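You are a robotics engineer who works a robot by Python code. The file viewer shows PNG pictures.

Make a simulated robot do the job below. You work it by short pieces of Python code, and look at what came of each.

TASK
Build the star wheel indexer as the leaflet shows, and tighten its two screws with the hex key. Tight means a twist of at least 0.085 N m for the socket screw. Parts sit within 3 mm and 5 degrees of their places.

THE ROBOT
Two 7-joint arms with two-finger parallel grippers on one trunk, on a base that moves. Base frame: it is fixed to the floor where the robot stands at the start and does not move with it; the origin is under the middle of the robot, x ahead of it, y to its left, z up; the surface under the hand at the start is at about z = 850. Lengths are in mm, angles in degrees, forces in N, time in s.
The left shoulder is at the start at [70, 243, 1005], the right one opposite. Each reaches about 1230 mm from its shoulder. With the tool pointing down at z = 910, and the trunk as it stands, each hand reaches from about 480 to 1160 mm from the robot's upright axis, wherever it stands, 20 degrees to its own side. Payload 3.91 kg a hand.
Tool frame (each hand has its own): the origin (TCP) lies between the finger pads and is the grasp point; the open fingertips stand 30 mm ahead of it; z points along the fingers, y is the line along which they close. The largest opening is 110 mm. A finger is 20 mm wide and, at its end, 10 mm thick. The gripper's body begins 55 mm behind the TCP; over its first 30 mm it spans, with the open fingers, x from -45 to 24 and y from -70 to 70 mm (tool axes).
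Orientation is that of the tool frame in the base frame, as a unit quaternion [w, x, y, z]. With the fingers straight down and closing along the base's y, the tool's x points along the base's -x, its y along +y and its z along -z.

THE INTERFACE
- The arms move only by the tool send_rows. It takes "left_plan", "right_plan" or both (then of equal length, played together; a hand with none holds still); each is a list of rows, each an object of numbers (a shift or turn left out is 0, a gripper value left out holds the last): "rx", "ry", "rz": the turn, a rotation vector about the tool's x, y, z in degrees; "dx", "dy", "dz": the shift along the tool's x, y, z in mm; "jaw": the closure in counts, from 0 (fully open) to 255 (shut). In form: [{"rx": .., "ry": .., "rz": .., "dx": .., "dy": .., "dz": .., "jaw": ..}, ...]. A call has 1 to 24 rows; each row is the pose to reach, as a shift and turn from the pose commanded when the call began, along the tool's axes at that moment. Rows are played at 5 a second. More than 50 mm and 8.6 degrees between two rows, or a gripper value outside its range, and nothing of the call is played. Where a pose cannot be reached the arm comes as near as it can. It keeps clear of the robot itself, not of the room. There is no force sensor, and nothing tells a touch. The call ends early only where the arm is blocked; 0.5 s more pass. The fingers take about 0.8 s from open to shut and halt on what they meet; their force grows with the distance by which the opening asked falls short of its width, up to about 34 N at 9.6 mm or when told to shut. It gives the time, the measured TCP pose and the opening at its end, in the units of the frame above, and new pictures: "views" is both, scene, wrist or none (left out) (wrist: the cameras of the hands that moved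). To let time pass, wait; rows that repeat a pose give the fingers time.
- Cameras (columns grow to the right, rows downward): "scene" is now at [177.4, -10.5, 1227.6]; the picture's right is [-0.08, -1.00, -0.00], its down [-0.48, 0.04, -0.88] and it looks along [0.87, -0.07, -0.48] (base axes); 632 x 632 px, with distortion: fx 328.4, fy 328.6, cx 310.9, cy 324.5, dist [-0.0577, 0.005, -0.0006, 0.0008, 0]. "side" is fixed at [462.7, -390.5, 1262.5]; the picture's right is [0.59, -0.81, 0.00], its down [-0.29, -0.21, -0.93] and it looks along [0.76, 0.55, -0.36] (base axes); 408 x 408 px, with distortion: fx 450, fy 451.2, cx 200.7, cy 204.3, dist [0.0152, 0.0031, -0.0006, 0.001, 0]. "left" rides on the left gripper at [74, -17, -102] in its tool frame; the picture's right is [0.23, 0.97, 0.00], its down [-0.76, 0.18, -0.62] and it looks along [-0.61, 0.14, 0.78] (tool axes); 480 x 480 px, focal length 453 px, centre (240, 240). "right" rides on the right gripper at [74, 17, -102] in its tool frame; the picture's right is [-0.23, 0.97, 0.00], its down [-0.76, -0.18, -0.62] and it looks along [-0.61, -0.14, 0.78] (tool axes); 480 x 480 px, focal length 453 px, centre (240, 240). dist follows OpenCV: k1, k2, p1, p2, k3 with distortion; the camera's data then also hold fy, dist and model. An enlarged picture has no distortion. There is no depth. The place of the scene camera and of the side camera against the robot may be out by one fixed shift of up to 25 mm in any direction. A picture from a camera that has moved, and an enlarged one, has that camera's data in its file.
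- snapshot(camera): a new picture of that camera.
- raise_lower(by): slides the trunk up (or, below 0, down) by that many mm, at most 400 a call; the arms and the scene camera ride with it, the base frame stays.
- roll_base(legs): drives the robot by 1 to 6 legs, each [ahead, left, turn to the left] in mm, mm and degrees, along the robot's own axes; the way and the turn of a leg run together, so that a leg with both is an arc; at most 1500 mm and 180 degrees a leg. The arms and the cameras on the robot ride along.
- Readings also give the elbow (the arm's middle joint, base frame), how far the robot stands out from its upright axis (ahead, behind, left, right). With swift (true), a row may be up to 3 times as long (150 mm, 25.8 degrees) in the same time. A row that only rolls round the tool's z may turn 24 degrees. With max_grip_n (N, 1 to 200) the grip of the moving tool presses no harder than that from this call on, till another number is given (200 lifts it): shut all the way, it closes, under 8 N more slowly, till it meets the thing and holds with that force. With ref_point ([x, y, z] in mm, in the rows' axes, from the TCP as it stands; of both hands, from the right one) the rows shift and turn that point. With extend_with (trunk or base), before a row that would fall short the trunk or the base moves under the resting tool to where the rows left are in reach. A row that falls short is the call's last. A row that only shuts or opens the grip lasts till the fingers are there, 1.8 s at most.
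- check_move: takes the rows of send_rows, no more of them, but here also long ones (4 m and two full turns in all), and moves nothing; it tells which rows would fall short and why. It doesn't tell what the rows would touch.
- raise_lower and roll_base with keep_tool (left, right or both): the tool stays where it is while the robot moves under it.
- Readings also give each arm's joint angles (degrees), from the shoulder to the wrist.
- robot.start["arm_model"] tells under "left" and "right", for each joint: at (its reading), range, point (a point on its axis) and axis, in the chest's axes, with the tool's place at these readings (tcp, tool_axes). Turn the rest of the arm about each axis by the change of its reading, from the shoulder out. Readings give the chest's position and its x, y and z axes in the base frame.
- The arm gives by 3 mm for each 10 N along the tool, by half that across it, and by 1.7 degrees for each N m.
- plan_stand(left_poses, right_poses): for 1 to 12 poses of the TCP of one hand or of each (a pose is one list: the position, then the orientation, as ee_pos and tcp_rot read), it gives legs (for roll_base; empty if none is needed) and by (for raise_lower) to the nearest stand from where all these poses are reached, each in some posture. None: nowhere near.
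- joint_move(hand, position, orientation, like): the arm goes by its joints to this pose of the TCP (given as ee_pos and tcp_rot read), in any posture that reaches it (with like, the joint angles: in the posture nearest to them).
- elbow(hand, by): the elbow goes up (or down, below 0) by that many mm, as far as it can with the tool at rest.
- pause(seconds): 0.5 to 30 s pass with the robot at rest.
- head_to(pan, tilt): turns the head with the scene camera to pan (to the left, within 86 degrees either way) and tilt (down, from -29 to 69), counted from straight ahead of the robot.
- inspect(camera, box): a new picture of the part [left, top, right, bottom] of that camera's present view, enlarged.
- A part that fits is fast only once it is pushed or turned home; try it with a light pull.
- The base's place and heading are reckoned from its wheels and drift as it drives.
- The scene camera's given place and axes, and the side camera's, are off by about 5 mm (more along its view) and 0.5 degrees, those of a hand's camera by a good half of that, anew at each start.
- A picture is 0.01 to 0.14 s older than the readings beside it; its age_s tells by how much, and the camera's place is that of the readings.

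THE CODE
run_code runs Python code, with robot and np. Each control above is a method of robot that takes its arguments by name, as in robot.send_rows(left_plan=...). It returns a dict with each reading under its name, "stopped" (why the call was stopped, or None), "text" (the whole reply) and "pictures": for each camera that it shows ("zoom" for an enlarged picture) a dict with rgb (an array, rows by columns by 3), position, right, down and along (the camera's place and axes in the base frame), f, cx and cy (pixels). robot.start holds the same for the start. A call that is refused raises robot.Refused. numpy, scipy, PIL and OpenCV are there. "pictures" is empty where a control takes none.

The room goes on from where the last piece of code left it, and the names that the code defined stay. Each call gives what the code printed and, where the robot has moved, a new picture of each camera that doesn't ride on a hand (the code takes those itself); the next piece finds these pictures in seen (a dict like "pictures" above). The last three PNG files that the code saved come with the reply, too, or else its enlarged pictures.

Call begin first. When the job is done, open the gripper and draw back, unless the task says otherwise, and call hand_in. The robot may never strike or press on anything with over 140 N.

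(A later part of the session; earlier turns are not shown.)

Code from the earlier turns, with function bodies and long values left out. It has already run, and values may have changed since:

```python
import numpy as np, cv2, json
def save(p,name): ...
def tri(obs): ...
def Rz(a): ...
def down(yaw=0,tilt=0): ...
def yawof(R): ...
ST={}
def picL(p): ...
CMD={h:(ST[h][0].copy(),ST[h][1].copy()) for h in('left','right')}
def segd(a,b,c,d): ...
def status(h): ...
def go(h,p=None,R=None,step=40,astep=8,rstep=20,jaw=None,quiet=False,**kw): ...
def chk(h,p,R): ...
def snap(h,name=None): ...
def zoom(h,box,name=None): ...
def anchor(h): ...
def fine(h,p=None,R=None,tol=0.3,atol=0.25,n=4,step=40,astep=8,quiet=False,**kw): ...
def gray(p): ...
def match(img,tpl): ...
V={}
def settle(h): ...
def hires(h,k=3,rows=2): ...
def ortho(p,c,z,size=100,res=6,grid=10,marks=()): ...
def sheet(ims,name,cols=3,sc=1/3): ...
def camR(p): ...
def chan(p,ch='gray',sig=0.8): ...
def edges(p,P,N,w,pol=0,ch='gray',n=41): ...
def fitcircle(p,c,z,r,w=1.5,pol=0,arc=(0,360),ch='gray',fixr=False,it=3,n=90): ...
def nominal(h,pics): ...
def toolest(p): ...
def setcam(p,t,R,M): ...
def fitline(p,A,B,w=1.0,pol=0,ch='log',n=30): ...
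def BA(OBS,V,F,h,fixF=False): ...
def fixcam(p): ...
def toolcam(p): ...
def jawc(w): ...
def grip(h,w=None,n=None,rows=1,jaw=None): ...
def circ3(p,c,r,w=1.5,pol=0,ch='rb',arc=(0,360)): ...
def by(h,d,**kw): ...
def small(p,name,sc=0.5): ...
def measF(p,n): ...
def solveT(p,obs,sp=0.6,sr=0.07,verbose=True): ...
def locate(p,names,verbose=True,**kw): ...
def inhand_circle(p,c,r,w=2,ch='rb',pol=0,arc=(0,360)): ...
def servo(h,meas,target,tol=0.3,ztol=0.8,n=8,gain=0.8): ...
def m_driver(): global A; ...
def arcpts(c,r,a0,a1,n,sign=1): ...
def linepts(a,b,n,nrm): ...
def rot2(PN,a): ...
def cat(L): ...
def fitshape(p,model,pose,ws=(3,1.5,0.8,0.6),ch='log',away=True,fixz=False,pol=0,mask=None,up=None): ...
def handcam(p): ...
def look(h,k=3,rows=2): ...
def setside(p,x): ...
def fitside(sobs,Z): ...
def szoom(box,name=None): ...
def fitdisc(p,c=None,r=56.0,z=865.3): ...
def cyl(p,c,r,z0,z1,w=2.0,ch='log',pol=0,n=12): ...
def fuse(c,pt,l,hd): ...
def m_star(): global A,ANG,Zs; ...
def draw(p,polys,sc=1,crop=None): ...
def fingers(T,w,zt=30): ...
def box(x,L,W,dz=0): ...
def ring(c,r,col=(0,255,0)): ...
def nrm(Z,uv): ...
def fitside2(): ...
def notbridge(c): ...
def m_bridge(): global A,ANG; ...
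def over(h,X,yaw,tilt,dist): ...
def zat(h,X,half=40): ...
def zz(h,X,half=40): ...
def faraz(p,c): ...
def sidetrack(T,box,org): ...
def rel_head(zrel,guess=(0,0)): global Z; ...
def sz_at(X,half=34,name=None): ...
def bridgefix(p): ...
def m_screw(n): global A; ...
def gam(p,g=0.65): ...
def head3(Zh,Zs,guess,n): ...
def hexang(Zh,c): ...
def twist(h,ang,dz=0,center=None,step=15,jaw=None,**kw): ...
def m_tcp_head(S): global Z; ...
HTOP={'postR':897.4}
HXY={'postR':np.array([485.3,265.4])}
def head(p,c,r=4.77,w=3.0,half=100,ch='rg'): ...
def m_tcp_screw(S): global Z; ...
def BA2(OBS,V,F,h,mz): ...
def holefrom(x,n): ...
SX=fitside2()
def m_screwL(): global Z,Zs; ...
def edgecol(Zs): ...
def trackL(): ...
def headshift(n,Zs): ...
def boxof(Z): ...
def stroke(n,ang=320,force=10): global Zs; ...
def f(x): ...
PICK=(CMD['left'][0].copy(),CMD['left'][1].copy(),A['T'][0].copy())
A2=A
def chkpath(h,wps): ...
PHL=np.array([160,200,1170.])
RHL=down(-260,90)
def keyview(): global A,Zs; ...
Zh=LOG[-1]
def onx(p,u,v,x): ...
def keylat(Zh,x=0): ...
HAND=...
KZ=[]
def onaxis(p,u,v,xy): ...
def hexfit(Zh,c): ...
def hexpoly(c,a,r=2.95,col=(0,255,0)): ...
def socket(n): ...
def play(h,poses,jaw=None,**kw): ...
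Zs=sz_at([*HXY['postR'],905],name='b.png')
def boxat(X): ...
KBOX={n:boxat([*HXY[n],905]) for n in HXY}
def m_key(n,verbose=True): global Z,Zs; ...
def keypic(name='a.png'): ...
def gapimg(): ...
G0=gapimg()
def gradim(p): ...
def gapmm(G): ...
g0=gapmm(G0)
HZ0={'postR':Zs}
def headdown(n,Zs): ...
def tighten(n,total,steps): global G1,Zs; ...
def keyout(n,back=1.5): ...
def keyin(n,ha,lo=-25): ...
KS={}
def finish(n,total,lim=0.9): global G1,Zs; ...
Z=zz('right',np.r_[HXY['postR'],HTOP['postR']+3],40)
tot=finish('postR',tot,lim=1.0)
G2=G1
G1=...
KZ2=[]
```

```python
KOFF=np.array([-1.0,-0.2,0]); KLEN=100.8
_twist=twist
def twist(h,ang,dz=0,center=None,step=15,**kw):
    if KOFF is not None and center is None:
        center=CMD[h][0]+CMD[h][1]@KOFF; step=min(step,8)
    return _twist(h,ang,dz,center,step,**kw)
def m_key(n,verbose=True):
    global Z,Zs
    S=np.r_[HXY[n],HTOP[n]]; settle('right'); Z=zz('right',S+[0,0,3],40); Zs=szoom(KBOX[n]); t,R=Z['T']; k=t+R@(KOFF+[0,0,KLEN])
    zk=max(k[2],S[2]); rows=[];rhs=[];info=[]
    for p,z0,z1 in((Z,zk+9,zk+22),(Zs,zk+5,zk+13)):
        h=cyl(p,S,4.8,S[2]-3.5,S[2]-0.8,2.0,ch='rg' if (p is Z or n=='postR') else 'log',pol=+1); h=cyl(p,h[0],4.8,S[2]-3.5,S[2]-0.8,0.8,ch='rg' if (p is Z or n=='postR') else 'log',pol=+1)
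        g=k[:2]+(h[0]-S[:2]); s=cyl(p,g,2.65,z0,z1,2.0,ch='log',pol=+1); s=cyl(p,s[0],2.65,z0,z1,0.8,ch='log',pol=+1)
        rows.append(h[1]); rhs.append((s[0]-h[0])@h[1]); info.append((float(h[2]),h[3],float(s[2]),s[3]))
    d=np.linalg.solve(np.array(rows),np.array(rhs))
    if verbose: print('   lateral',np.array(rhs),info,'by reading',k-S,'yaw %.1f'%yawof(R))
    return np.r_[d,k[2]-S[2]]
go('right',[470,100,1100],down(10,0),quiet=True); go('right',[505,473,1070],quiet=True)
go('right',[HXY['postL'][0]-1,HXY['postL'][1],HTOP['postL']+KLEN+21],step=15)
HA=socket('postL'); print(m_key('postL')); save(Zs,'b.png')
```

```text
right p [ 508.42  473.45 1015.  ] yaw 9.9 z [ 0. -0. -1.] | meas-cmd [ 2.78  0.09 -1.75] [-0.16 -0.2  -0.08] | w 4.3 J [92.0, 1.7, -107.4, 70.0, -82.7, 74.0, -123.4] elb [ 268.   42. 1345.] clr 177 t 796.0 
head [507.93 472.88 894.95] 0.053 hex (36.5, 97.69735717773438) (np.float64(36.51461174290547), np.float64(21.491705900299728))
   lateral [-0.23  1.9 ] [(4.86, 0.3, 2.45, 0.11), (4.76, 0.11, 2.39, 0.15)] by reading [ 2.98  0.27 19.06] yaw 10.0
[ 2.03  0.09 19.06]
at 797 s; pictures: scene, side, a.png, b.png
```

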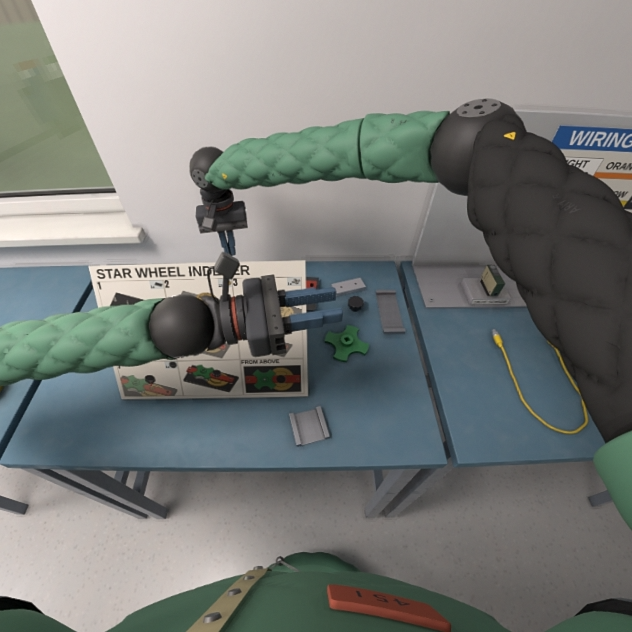

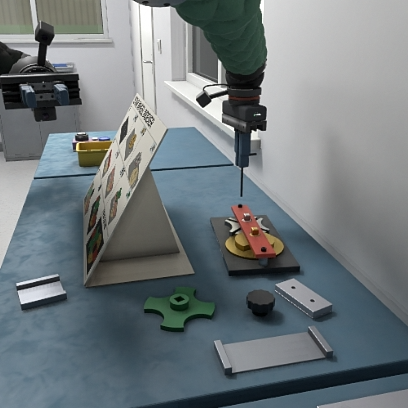

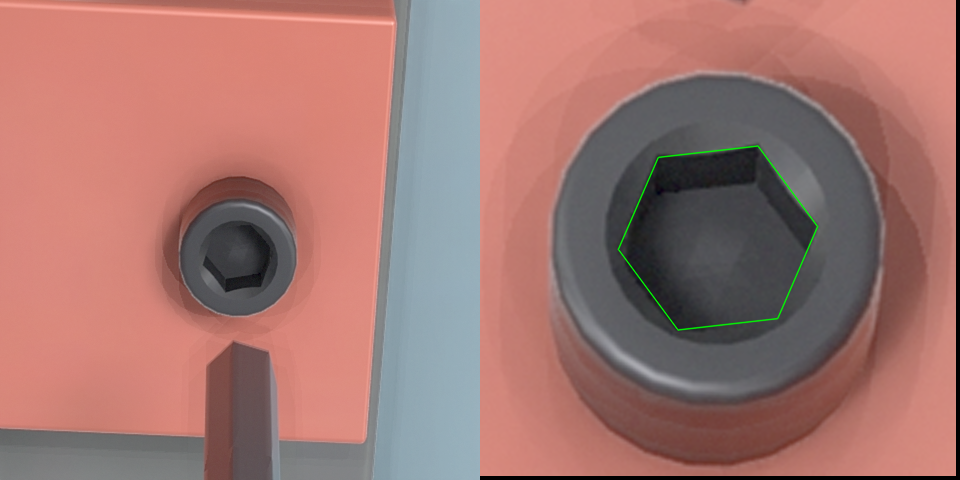

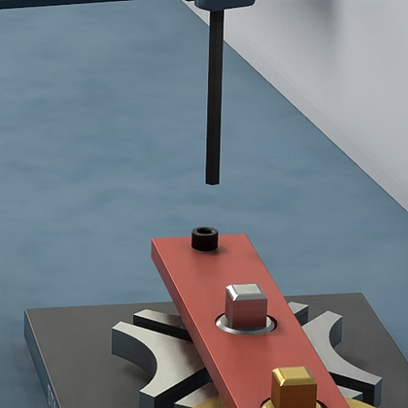

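```python
KS['postL']=[Zs]
c=keyin('postL',HA,lo=-20); keypic(); HZ0['postL']=Zs
def tighten(n,total,steps,lim=0.3):
    global G1,Zs
    for d in steps:
        if ST['r']['right_joint angles'][6]+d>166: print('wrist limit'); break
        twist('right',d,step=5); total+=d; G1=gapimg(); g=gapmm(G1)-g0; Zs=szoom(KBOX[n]); w=ST['r']['right_width']
        print('turned',total,'gap %.2f'%g,'w',w,'yaw lag %.2f'%((yawof(ST['right'][1])-yawof(CMD['right'][1])+180)%360-180),'head px',headdown(n,Zs),'J7',ST['r']['right_joint angles'][6])
        if g>lim or w>5.0+lim: break
    return total
if c[2]<-1.8:
    grip('right',0,n=25,rows=2)
    tot=tighten('postL',0,[30]*6+[15]*4+[10]*10)
    Z=zz('right',np.r_[HXY['postL'],HTOP['postL']+3],40); keypic(); sheet([gam(G0,0.55),gam(G1,0.55)],'b.png',2,1)
```

```text
yaw 36.5
0 at [ 1.33  0.12 19.74] err [ -1.33  -0.12 -13.74] cmd [ 505.65  473.36 1016.75]
1 at [ 0.07 -0.59  7.75] err [-0.07  0.59 -1.75] cmd [ 504.32  473.24 1003.01]
2 at [ 0.45 -0.41  7.03] err [-0.45  0.41 -1.03] cmd [ 504.26  473.71 1001.61]
0 at [ 0.5  -0.46  7.03] err [-0.5   0.46 -5.03] cmd [ 504.26  473.71 1001.61]
1 at [-0.66 -0.37  1.43] err [0.66 0.37 0.57] cmd [503.76 474.17 996.58]
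2 at [ 0.22 -0.17  1.64] err [-0.22  0.17  0.36] cmd [504.29 474.47 996.58]
[ 0.48 -0.    0.99] cmd depth -0.17
[ 0.47 -0.07  0.99] cmd depth -1.17
[-0.08  0.07 -0.97] cmd depth -2.17
[-0.06  0.08 -0.88] cmd depth -3.17
[-0.14 -0.12 -2.19] cmd depth -4.17
[-0.09  0.01 -3.14] cmd depth -5.17
[-0.06 -0.   -3.67] cmd depth -6.17
   lateral [-0.02 -0.06] [(4.92, 0.19, 2.5, 0.08), (4.76, 0.08, 2.71, 0.18)] by reading [ 1.19  0.52 -3.03] yaw 36.6
depth [-0.06 -0.01 -3.03]
right width 4.3 
turned 30 gap 0.03 w 4.3 yaw lag -0.11 head px (-0.13, 0.19) J7 -119.9
turned 60 gap 0.09 w 4.3 yaw lag -0.04 head px (-0.02, 0.38) J7 -90.6
turned 90 gap 0.03 w 4.3 yaw lag -0.14 head px (-0.1, 0.69) J7 -60.3
turned 120 gap 0.02 w 4.3 yaw lag -0.33 head px (-0.02, 0.83) J7 -30.4
turned 150 gap -0.01 w 4.3 yaw lag -0.49 head px (-0.1, 1.06) J7 -0.6
turned 180 gap 0.00 w 4.3 yaw lag -0.24 head px (-0.03, 1.22) J7 29.0
turned 195 gap 0.01 w 4.3 yaw lag -0.24 head px (-0.0, 1.34) J7 43.9
turned 210 gap 0.03 w 4.4 yaw lag -0.00 head px (-0.1, 1.47) J7 58.3
turned 225 gap 0.04 w 4.4 yaw lag -0.10 head px (-0.09, 1.56) J7 73.4
turned 240 gap 0.03 w 4.4 yaw lag -0.45 head px (-0.04, 1.65) J7 88.5
turned 250 gap 0.02 w 4.4 yaw lag -0.34 head px (-0.03, 1.73) J7 98.1
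turned 260 gap 0.02 w 4.4 yaw lag -0.09 head px (-0.06, 1.76) J7 107.9
turned 270 gap 0.04 w 4.4 yaw lag 0.02 head px (-0.09, 1.77) J7 117.4
turned 280 gap 0.05 w 4.4 yaw lag -0.06 head px (-0.09, 1.74) J7 127.3
turned 290 gap 0.06 w 4.4 yaw lag -0.27 head px (-0.06, 1.74) J7 137.3
turned 300 gap 0.09 w 4.4 yaw lag 0.08 head px (-0.08, 1.74) J7 147.2
turned 310 gap 0.10 w 4.4 yaw lag -0.28 head px (-0.03, 1.76) J7 157.2
wrist limit
at 840 s; pictures: scene, side, a.png, b.png
```

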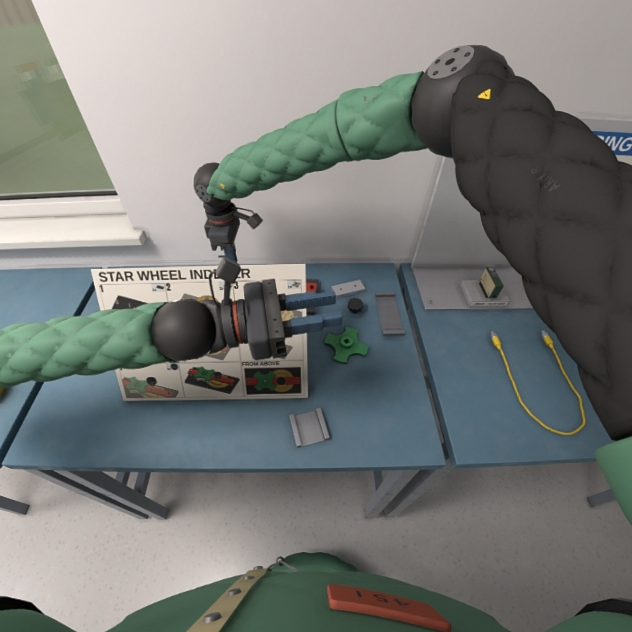

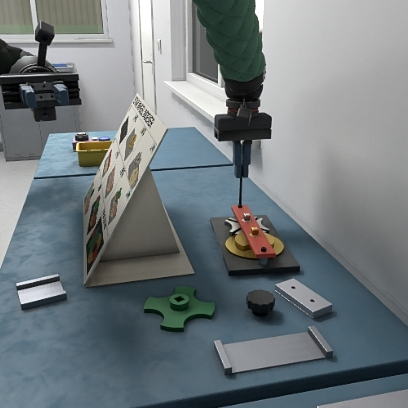

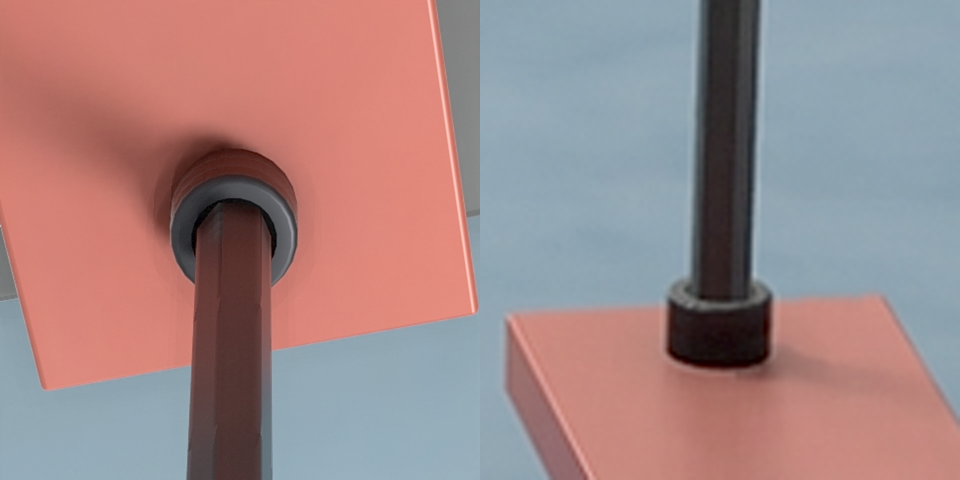

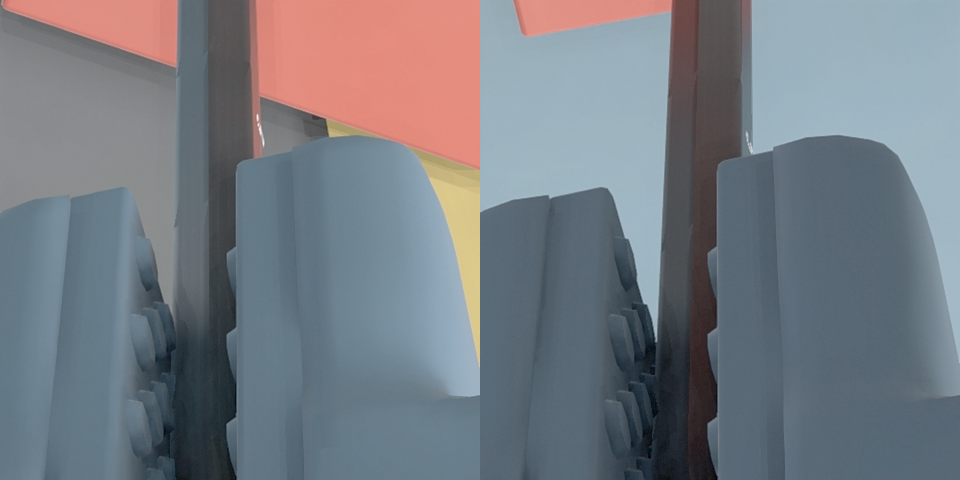

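```python
grip('right',0,n=200,rows=2)
keyout('postL',3); twist('right',-277,step=20); status('right')
HTOP['postL']-=0.7
HA=socket('postL')
c=keyin('postL',HA,lo=-30)
if c[2]<-1.8:
    tot=tighten('postL',0,[10]*3+[5]*20,lim=0.7)
    Z=zz('right',np.r_[HXY['postL'],HTOP['postL']+3],40); keypic(); sheet([gam(G0,0.55),gam(G1,0.55)],'b.png',2,1)
```

```text
right width 4.2 
right p [ 506.86  474.6  1014.2 ] yaw 6.7 z [ 0. -0. -1.] | meas-cmd [ 2.67 -0.38  0.62] [-0.01 -0.26 -0.  ] | w 4.5 J [91.0, 1.9, -106.4, 70.3, -84.2, 74.6, -119.7] elb [ 268.   40. 1342.] clr 176 t 851.7 
head [508.31 473.38 894.25] 0.065 hex (36.5, 103.19535827636719) (np.float64(35.55967424570149), np.float64(22.462692267894532))
yaw -23.5
0 at [-1.07 -0.17 19.89] err [  1.07   0.17 -13.89] cmd [ 504.2   474.99 1013.58]
1 at [ 1.84 -0.42  5.85] err [-1.84  0.42  0.15] cmd [505.27 475.16 999.69]
2 at [0.24 1.   6.49] err [-0.24 -1.   -0.49] cmd [503.79 475.49 999.69]
0 at [-0.66 -0.19  5.71] err [ 0.66  0.19 -3.71] cmd [503.6  474.69 999.69]
1 at [-0.37 -0.09  2.5 ] err [ 0.37  0.09 -0.5 ] cmd [504.26 474.87 995.98]
[-0.11  0.05  1.98] cmd depth -0.06
[0.1  0.11 0.23] cmd depth -1.06
[-0.09 -0.23 -0.41] cmd depth -2.06
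[-0.33 -0.38 -1.  ] cmd depth -3.06
[-0.3  -0.2  -2.13] cmd depth -4.06
[-0.31 -0.2  -3.31] cmd depth -5.06
[-0.31 -0.34 -3.87] cmd depth -6.06
   lateral [ 0.45 -0.23] [(4.78, 0.27, 2.4, 0.1), (4.75, 0.14, 2.72, 0.18)] by reading [ 0.83 -0.56 -3.83] yaw -23.7
depth [-0.34 -0.3  -3.83]
turned 10 gap -0.12 w 4.5 yaw lag 0.07 head px (-0.05, 1.76) J7 -80.4
turned 20 gap -0.11 w 4.3 yaw lag 0.31 head px (-0.05, 1.78) J7 -70.6
turned 30 gap -0.10 w 4.3 yaw lag 0.02 head px (-0.11, 1.84) J7 -60.6
turned 35 gap -0.09 w 4.3 yaw lag 0.14 head px (-0.13, 1.8) J7 -55.7
turned 40 gap -0.07 w 4.3 yaw lag 0.10 head px (-0.13, 1.81) J7 -50.6
turned 45 gap -0.08 w 4.3 yaw lag 0.10 head px (-0.12, 1.78) J7 -45.8
turned 50 gap -0.02 w 4.4 yaw lag 0.15 head px (-0.09, 1.79) J7 -40.8
turned 55 gap 0.01 w 4.4 yaw lag 0.06 head px (-0.1, 1.79) J7 -35.7
turned 60 gap 0.03 w 4.4 yaw lag 0.24 head px (-0.1, 1.79) J7 -30.9
turned 65 gap 0.06 w 4.3 yaw lag 0.21 head px (-0.07, 1.79) J7 -26.3
turned 70 gap 0.12 w 4.3 yaw lag 0.59 head px (-0.04, 1.81) J7 -21.5
turned 75 gap 0.11 w 4.3 yaw lag 0.29 head px (-0.03, 1.82) J7 -16.3
turned 80 gap 0.20 w 4.6 yaw lag 0.33 head px (-0.04, 1.83) J7 -11.3
turned 85 gap 0.77 w 5.4 yaw lag 0.40 head px (-0.04, 1.82) J7 -6.4
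at 883 s; pictures: scene, side, a.png, b.png
```

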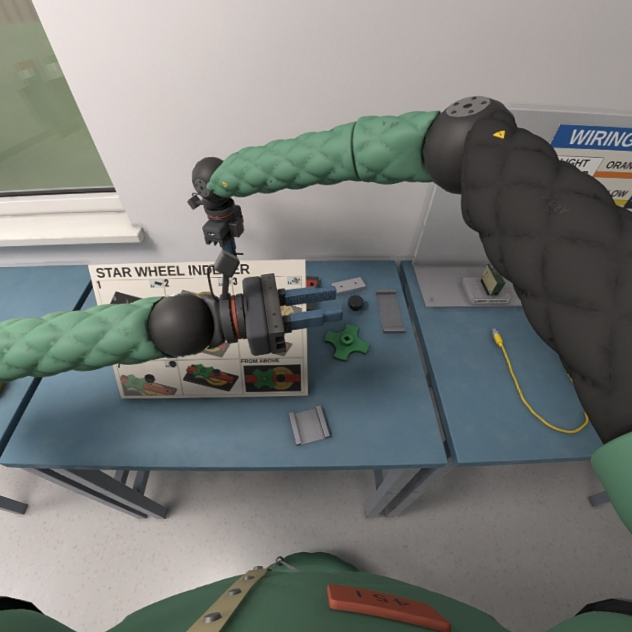

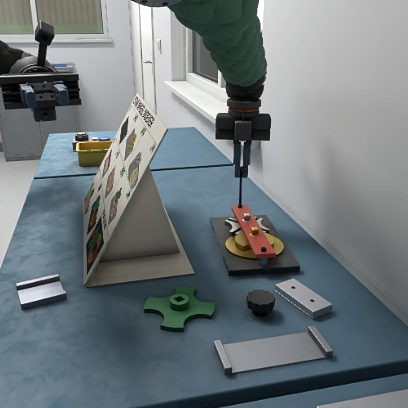

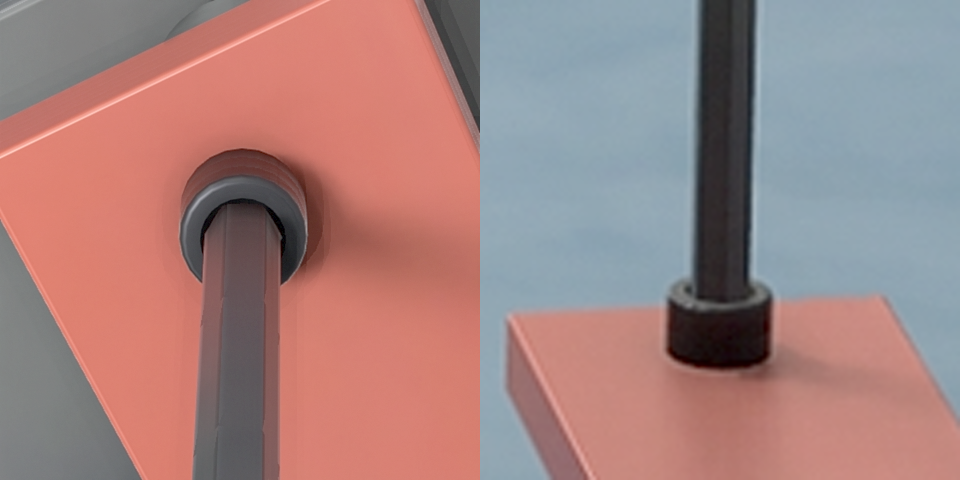

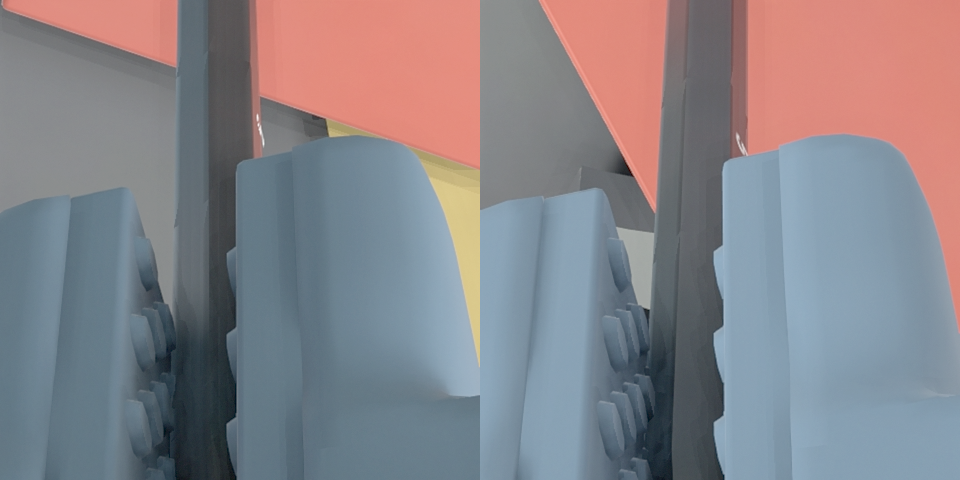

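```python
twist('right',-6,step=1.5); G1=gapimg(); print('gap %.2f'%(gapmm(G1)-g0))
keyout('postL',6); go('right',None,down(10,0),quiet=True); HA=socket('postL')
KOFF=None
go('right',[505,473,1080],quiet=True); go('right',[480,100,1120],quiet=True); go('right',[300,20,1290],quiet=True)
settle('right'); anchor('right')
go('right',[170,110,1256],down(9.8,0),quiet=True); settle('right'); anchor('right'); go('right',HAND['right'][2]+[-1,-0.2,0],down(9.8,0),step=20)
settle('left'); anchor('left'); go('left',HAND['left'][2]-25*RHL[:,2],RHL,step=12)
Zs=szoom([5,15,110,135],'b.png')
```

```text
gap 0.03
head [507.24 472.81 894.25] 0.049 hex (31.0, 110.24226379394531) (np.float64(30.937263003854905), np.float64(23.40952407635877))
right p [ 161.44  175.95 1255.6 ] yaw 9.7 z [ 0.  0. -1.] | meas-cmd [-0.95 -1.73  0.07] [ 0.2  -0.16 -0.1 ] | w 4.4 J [115.4, 43.6, -100.2, 135.6, -72.2, 82.3, -101.1] elb [ 102. -324. 1508.] clr 371 t 901.5 
left p [ 153.47  226.31 1166.7 ] yaw 100.2 z [ 0.18 -0.98 -0.  ] | meas-cmd [-1.38 -0.04 -2.9 ] [ 0.13 -0.13  0.22] | w 30.4 J [56.3, 50.9, -78.1, 140.5, 19.0, -9.2, -134.7] elb [  44.  906. 1135.] clr 188 t 903.0
at 903 s; pictures: scene, side, a.png, b.png
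```

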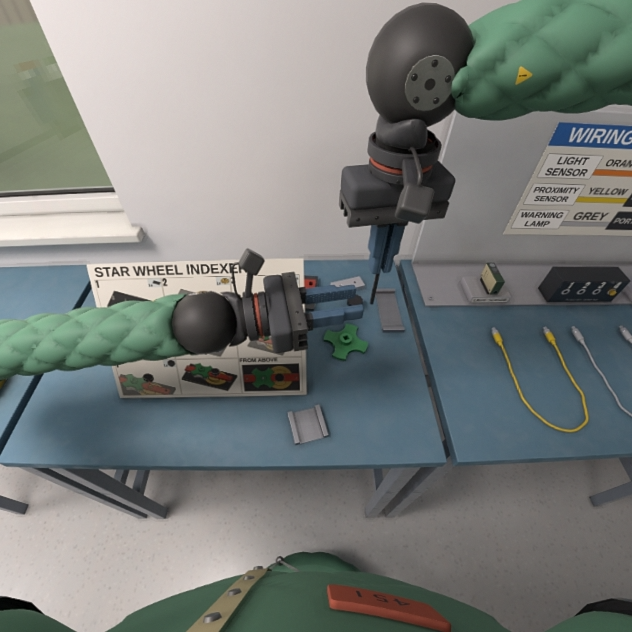

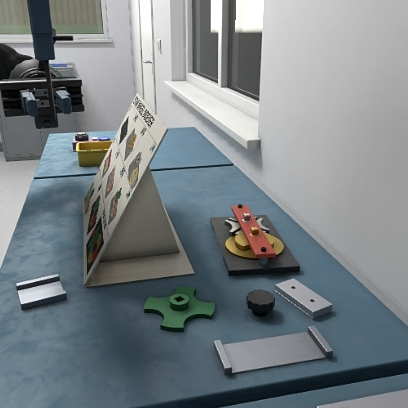

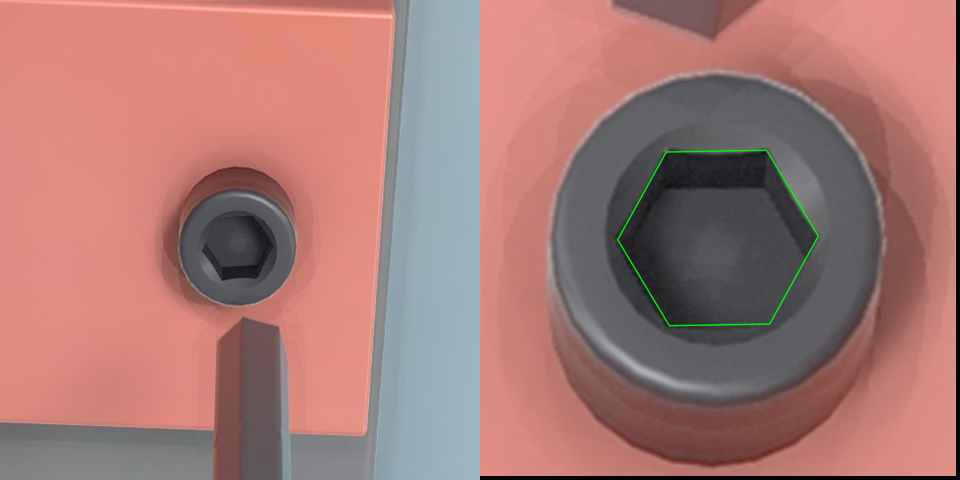

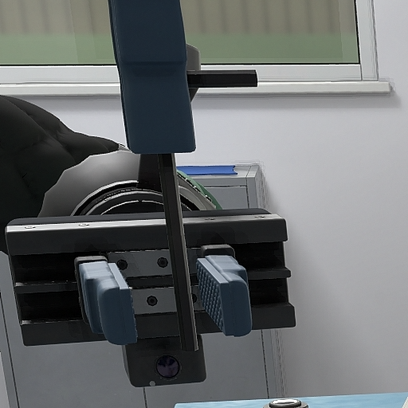

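```python
by('left',26.5*RHL[:,2]+[0.8,0,2.2],step=8); grip('left',13)
def backview():
    global Zs,Zh,ZL
    settle('left'); Zs=szoom([15,55,83,123]); t,R=ST['right']; Zh=zz('right',t+R@[0,0,75],60); t,R=ST['left']; ZL=zz('left',t+R@[8,0,26],60)
    sheet([gam(Zh),gam(ZL),gam(Zs)],'a.png',3,1)
backview(); status('right')
```

```text
left p [ 160.3   200.17 1169.6 ] yaw 100.3 z [ 0.18 -0.98 -0.  ] | meas-cmd [ 0.05 -0.08 -2.2 ] [ 0.1  -0.21  0.29] | w 30.4 J [56.0, 47.1, -77.6, 138.9, 19.8, -11.5, -136.0] elb [  67.  881. 1119.] clr 183 t 904.3 
left width 13.5 
right p [ 161.59  174.87 1256.1 ] yaw 9.7 z [ 0.  0. -1.] | meas-cmd [-0.81 -2.8   0.57] [ 0.2  -0.16 -0.1 ] | w 4.4 J [115.3, 43.6, -100.4, 135.7, -72.5, 82.2, -101.0] elb [ 105. -320. 1504.] clr 372 t 905.3
at 905 s; pictures: scene, side, a.png
```

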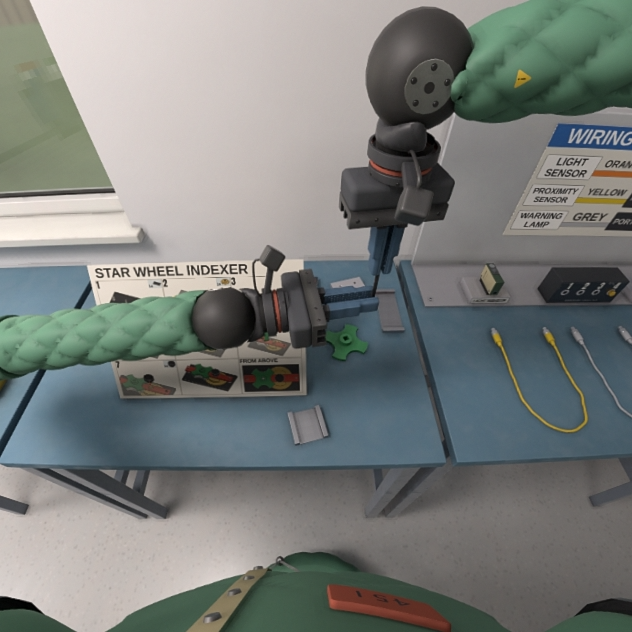

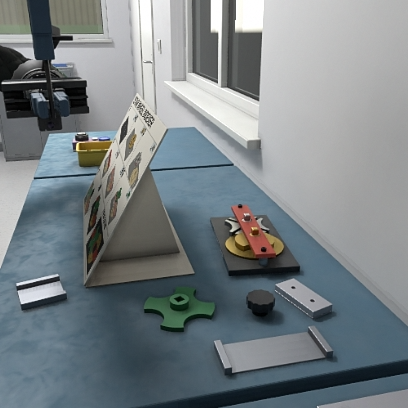

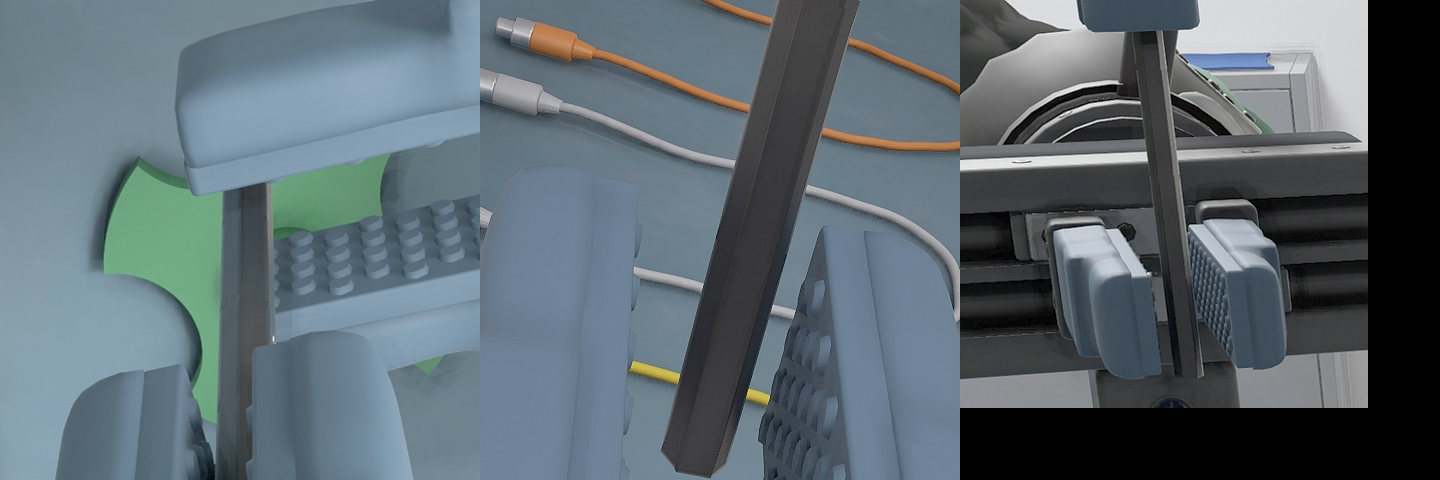

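```python
by('left',1.4*RHL[:,1]+0.8*RHL[:,2],quiet=True); settle('left'); Z0_=szoom([15,55,83,123])
grip('left',7,n=200); grip('left',0,rows=4)
grip('right',25,rows=3); backview()
sheet([gam(Z0_),gam(Zs),gam(ZL)],'a.png',3,1)
```

```text
left width 6.6 
left width 4.2 
right width 25.1
at 910 s; pictures: scene, side, a.png
```

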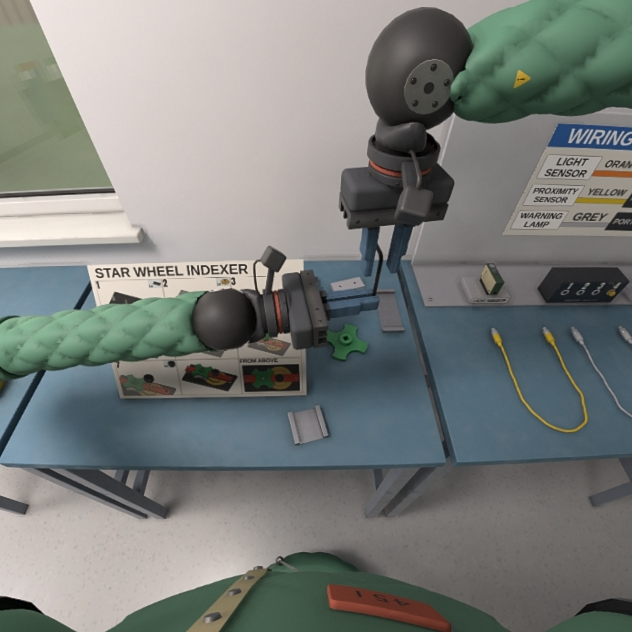

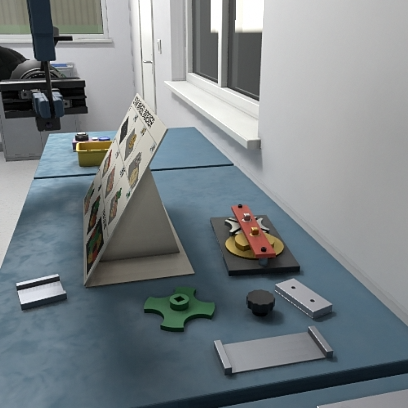

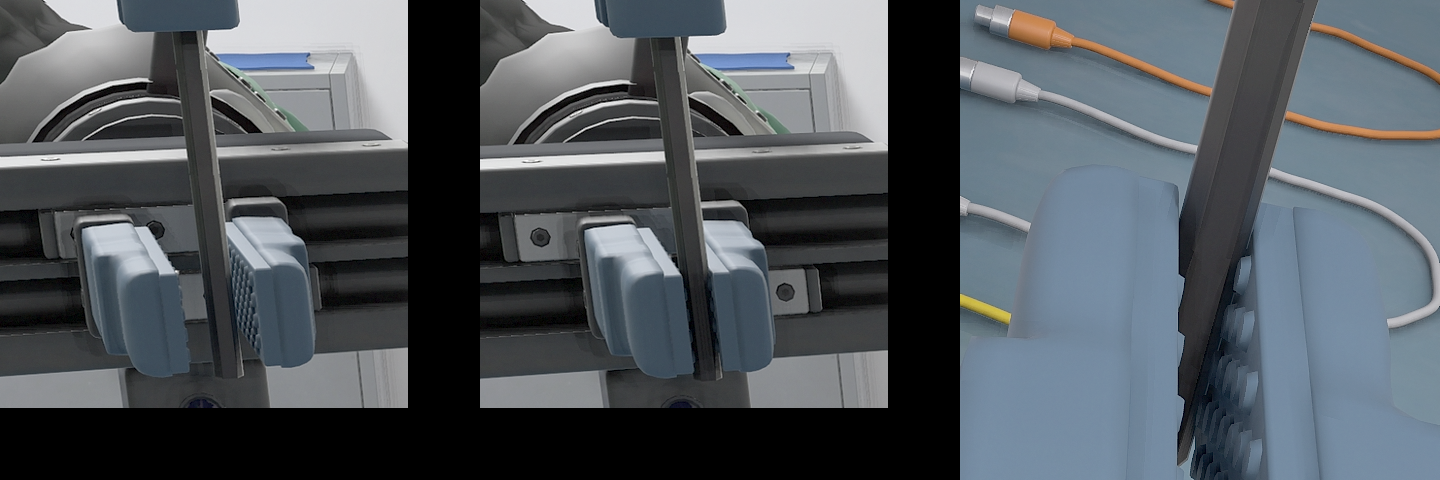

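```python
by('right',[0,0,55],step=15,quiet=True); go('right',[250,0,1315],quiet=True); go('right',[320,-80,1230],down(0,0))
settle('left'); anchor('left')
for p,R in [(PHL,down(-260,45)),(PHL,down(-260,0)),(PHL,down(-200,0)),(PHL,down(-140,0)),(PHL,down(-76.4,0))]: go('left',p,R,step=30,astep=6,quiet=True)
go('left',[120,232,1080],quiet=True); settle('left'); anchor('left')
go('left',[PICK[2][0],PICK[2][1],960],down(-76.3,0),step=25); settle('left'); anchor('left')
go('left',[PICK[2][0],PICK[2][1],905],down(-76.3,0),step=12)
A=look('left'); print(A['T'][0],PICK[2]); Zs=szoom([15,250,83,318])
sheet([cv2.resize(gam(q)[0:720,360:1080],None,fx=408/720,fy=408/720,interpolation=cv2.INTER_AREA) for q in (A2,A)]+[gam(Zs)],'a.png',3,1)
```

```text
right p [ 322.2   -82.12 1230.3 ] yaw -0.3 z [ 0.  0. -1.] | meas-cmd [ 2.2  -2.12  0.3 ] [ 0.08 -0.21 -0.34] | w 25.1 J [111.7, 64.7, -105.5, 117.8, -80.3, 89.1, -128.5] elb [ -32. -447. 1423.] clr 473 t 915.1 
left p [127.97 230.98 961.  ] yaw -76.5 z [ 0. -0. -1.] | meas-cmd [ 0.46 -0.09  1.  ] [-0.18 -0.18 -0.19] | w 4.2 J [113.0, 7.7, -135.3, 130.0, 80.4, -43.7, 41.4] elb [ 240.  557. 1523.] clr 178 t 927.2 
left p [127.92 230.14 904.1 ] yaw -76.1 z [-0. -0. -1.] | meas-cmd [ 0.41 -0.93 -0.9 ] [-0.22  0.07  0.22] | w 4.2 J [101.5, 12.2, -132.1, 127.0, 72.9, -51.8, 41.2] elb [ 260.  594. 1419.] clr 151 t 929.1 
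[126.76 230.31 904.82] [127.51 231.07 889.92]
at 930 s; pictures: scene, side, a.png
```

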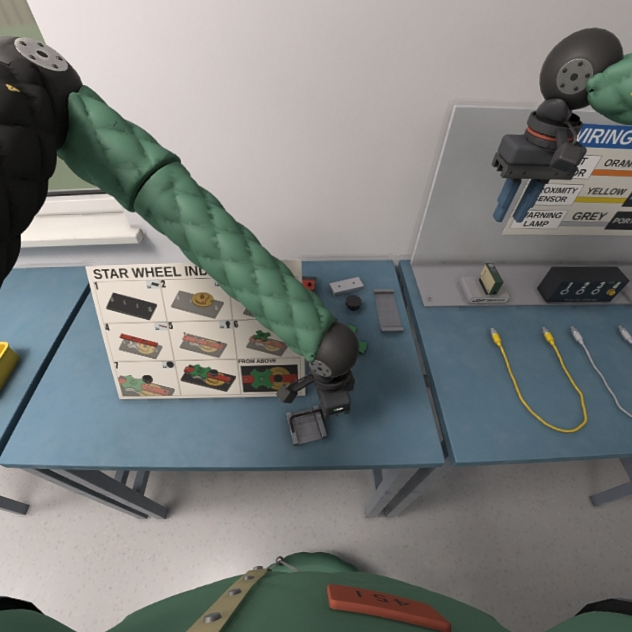

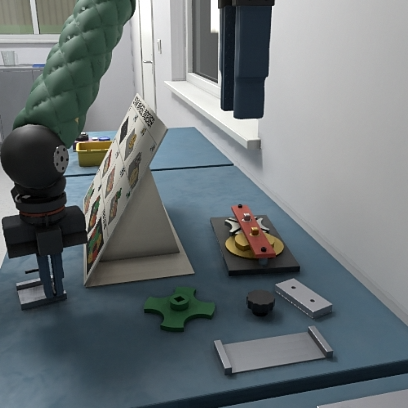

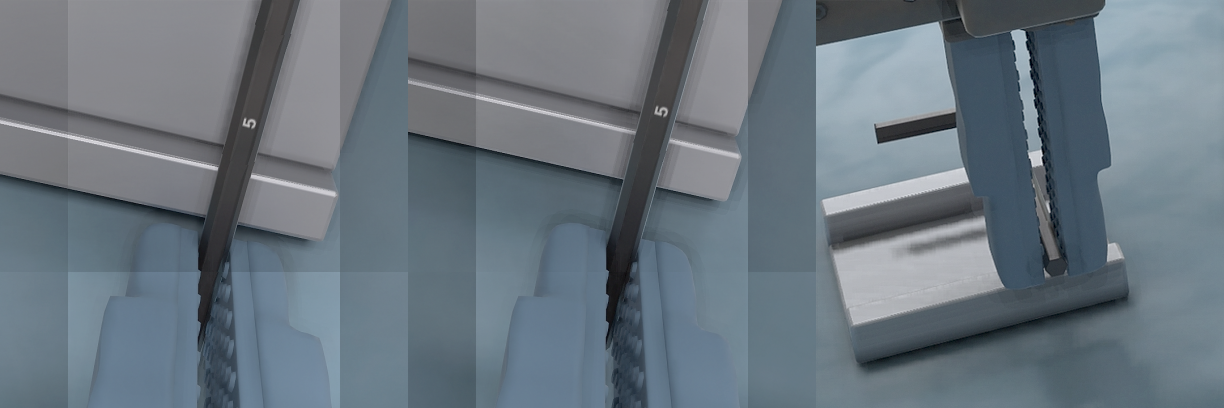

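```python
by('left',[0.6,-0.4,-11],step=4,quiet=True); by('left',[0,0,-4.5],step=1.5); A=look('left'); print(A['T'][0]); Za=szoom([15,250,83,318])
grip('left',9,rows=2); grip('left',28,rows=2); by('left',[0,0,25],step=8,quiet=True); by('left',[-15,0,90],step=30)
Zs=szoom([10,258,78,326]); sheet([gam(Za),gam(Zs)],'a.png',2,1)
```

```text
left p [128.62 228.89 888.7 ] yaw -76.1 z [-0. -0. -1.] | meas-cmd [ 0.51 -1.78 -0.8 ] [-0.22  0.07  0.22] | w 4.2 J [97.1, 13.9, -130.3, 125.8, 70.5, -55.0, 40.2] elb [ 263.  610. 1383.] clr 142 t 931.6 
[127.76 229.19 889.28]
left width 8.9 
left width 27.8 
left p [ 113.69  229.17 1003.8 ] yaw -76.1 z [-0. -0. -1.] | meas-cmd [ 0.58 -1.5  -0.7 ] [-0.08  0.14  0.16] | w 27.8 J [106.6, 16.4, -123.7, 132.8, 81.9, -58.1, 38.4] elb [ 243.  630. 1469.] clr 203 t 937.1
at 937 s; pictures: scene, side, a.png
```

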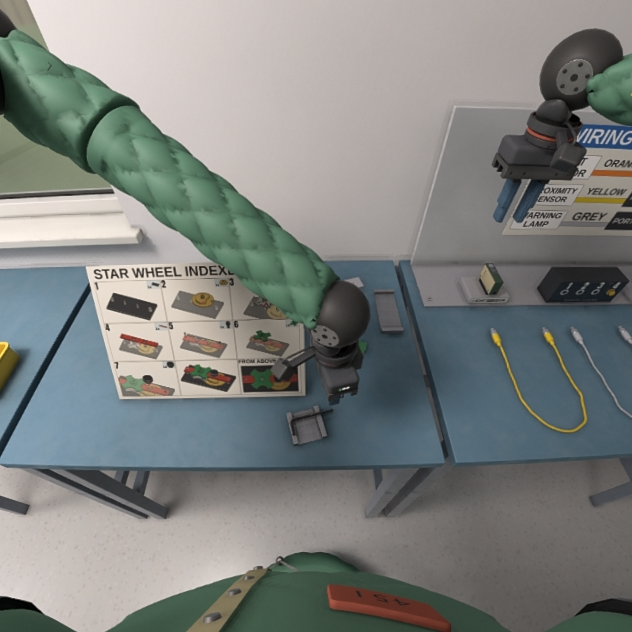

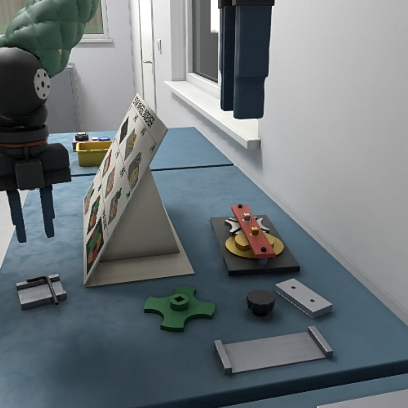

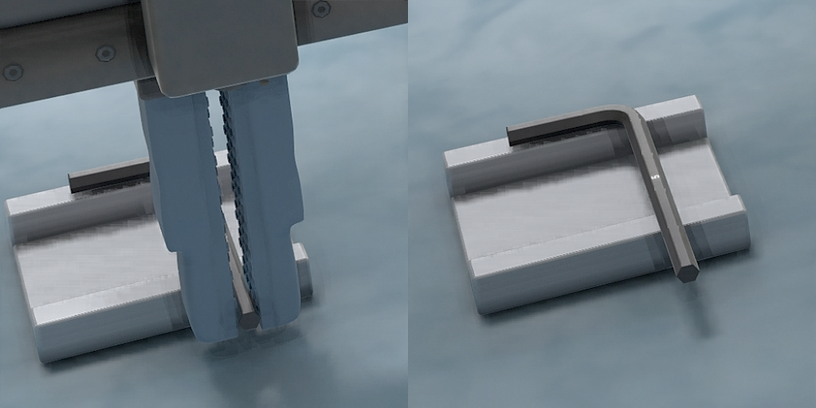

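```python
go('left',[130,330,1250],down(-40,0),quiet=True); go('left',[260,620,1420],down(0,0)); grip('left',110)
grip('right',80)
go('right',[330,120,1080],down(0,10),quiet=True); go('right',[310,170,1000],down(0,12)); V['g2']=look('right')
fixcam(V['g1'])
print(tri([(V['g1'],2*(1203-720),2*213),(setside(picL(seen['side']),SX),180,298.5)]))
save(ortho({**V['g2'],'rgb':gam(V['g2'],0.8)},[315,190],858,130,6,10),'a.png')
Zs=szoom([140,275,220,340],'b.png')
```

```text
left p [ 259.22  619.75 1419.4 ] yaw 0.0 z [-0.  0. -1.] | meas-cmd [-0.78 -0.25 -0.6 ] [0.17 0.19 0.03] | w 27.8 J [143.4, 63.6, -120.0, 118.4, 118.0, -96.6, 50.8] elb [ -86.  981. 1539.] clr 488 t 942.1 
left width 109.8 
right width 79.4 
right p [ 312.14  168.   1000.  ] yaw -0.4 z [-0.21 -0.   -0.98] | meas-cmd [ 2.14 -2.    0.  ] [-0.23 -0.17 -0.41] | w 79.4 J [93.7, 37.6, -110.5, 111.9, -82.9, 75.5, -109.1] elb [ 173. -278. 1348.] clr 141 t 948.8 
(array([317.16, 179.09, 868.41]), [1.17, 1.17])
at 949 s; pictures: scene, side, a.png, b.png
```

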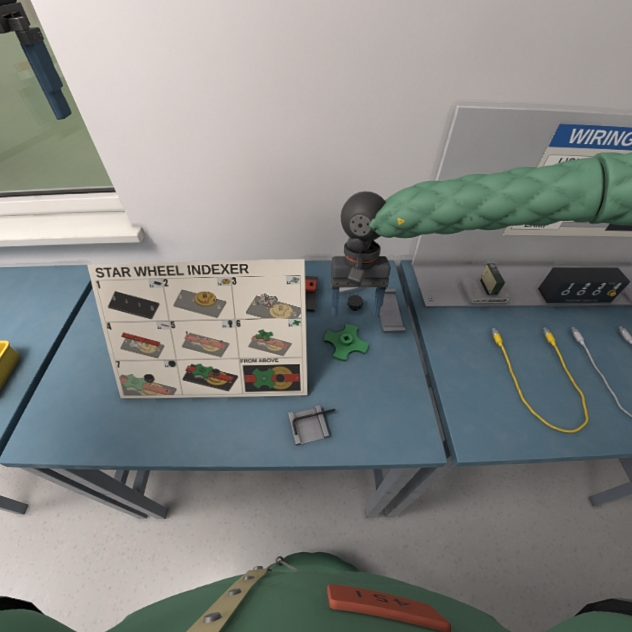

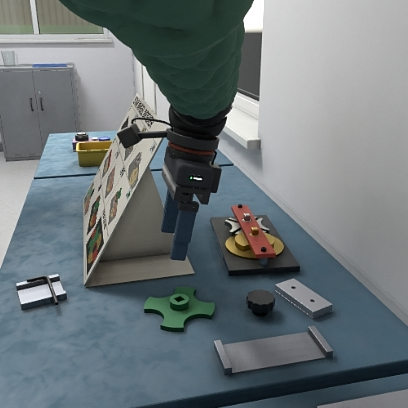

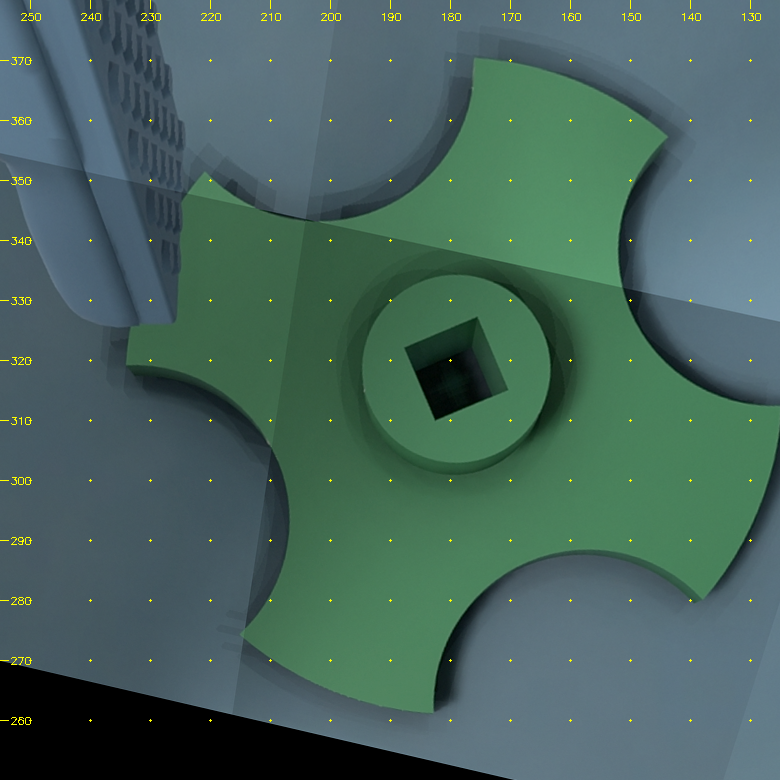

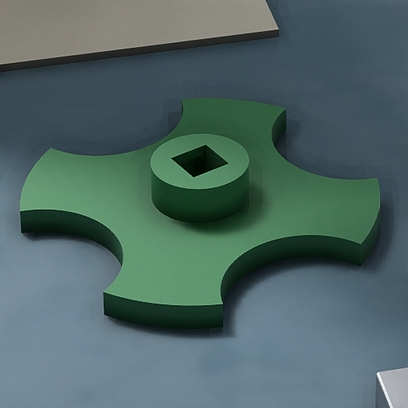

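```python
p=V['g2']; c0=np.array([316,179.5,858])
print(fitcircle(p,c0,858,54.7,2,-1,ch='g',n=240))
for a in(23,113,203,293):
    cc,r,e=fitcircle(p,c0+Rz(a)@[57.6,0,0],858,25.9,2,+1,(a+180-60,a+180+60),'g',n=40); print(a,np.linalg.norm(cc-c0).round(2),np.degrees(np.arctan2(*(cc-c0)[[1,0]])).round(1),r,e)
print(fitcircle(p,[318.5,179,868],868.5,15,2,0,ch='log'))
q=cat([arcpts([57.3,0],25.6,118,242,30,-1),arcpts([0,0],54.7,29,61,14)]); DIAL=cat([rot2(q,a) for a in(0,90,180,270)])
for k in('g1','g2'): print(fitshape(V[k],DIAL,[316,179.5,858,23],ch='g',pol=-1))
settle('right'); anchor('right'); go('right',[316,179.5,960],down(0,0),quiet=True); grip('right',50); go('right',[316,179.5,915],step=15)
A=look('right'); x,e=fitshape(A,DIAL,[316,179.5,858,23],ch='g',pol=-1); print(x,e,x[:3]-A['T'][0]); small(A,'a.png')
```

```text
(array([315.75, 179.21, 858.  ]), 54.93, 0.039)
23 57.46 22.8 25.59 0.025
113 56.34 113.9 24.13 0.074
203 57.05 -157.6 24.39 0.065
293 57.83 -67.4 25.5 0.019
(array([316.09, 179.29, 868.5 ]), 15.06, 0.025)
(array([315.61, 178.66, 860.74,  23.02]), (0.084, 80, 113))
(array([315.54, 179.36, 860.13,  22.93]), (0.108, 76, 114))
right width 50.4 
right p [315.09 181.57 913.7 ] yaw 0.2 z [-0. -0. -1.] | meas-cmd [-0.91  2.07 -1.3 ] [-0.23  0.28  0.17] | w 50.4 J [89.0, 35.5, -114.9, 112.5, -101.4, 67.0, -101.2] elb [ 182. -264. 1311.] clr 103 t 953.3 
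[315.24 179.94 858.87  22.82] (0.089, 60, 100) [  0.35  -0.68 -55.  ]
at 954 s; pictures: scene, side, a.png
```

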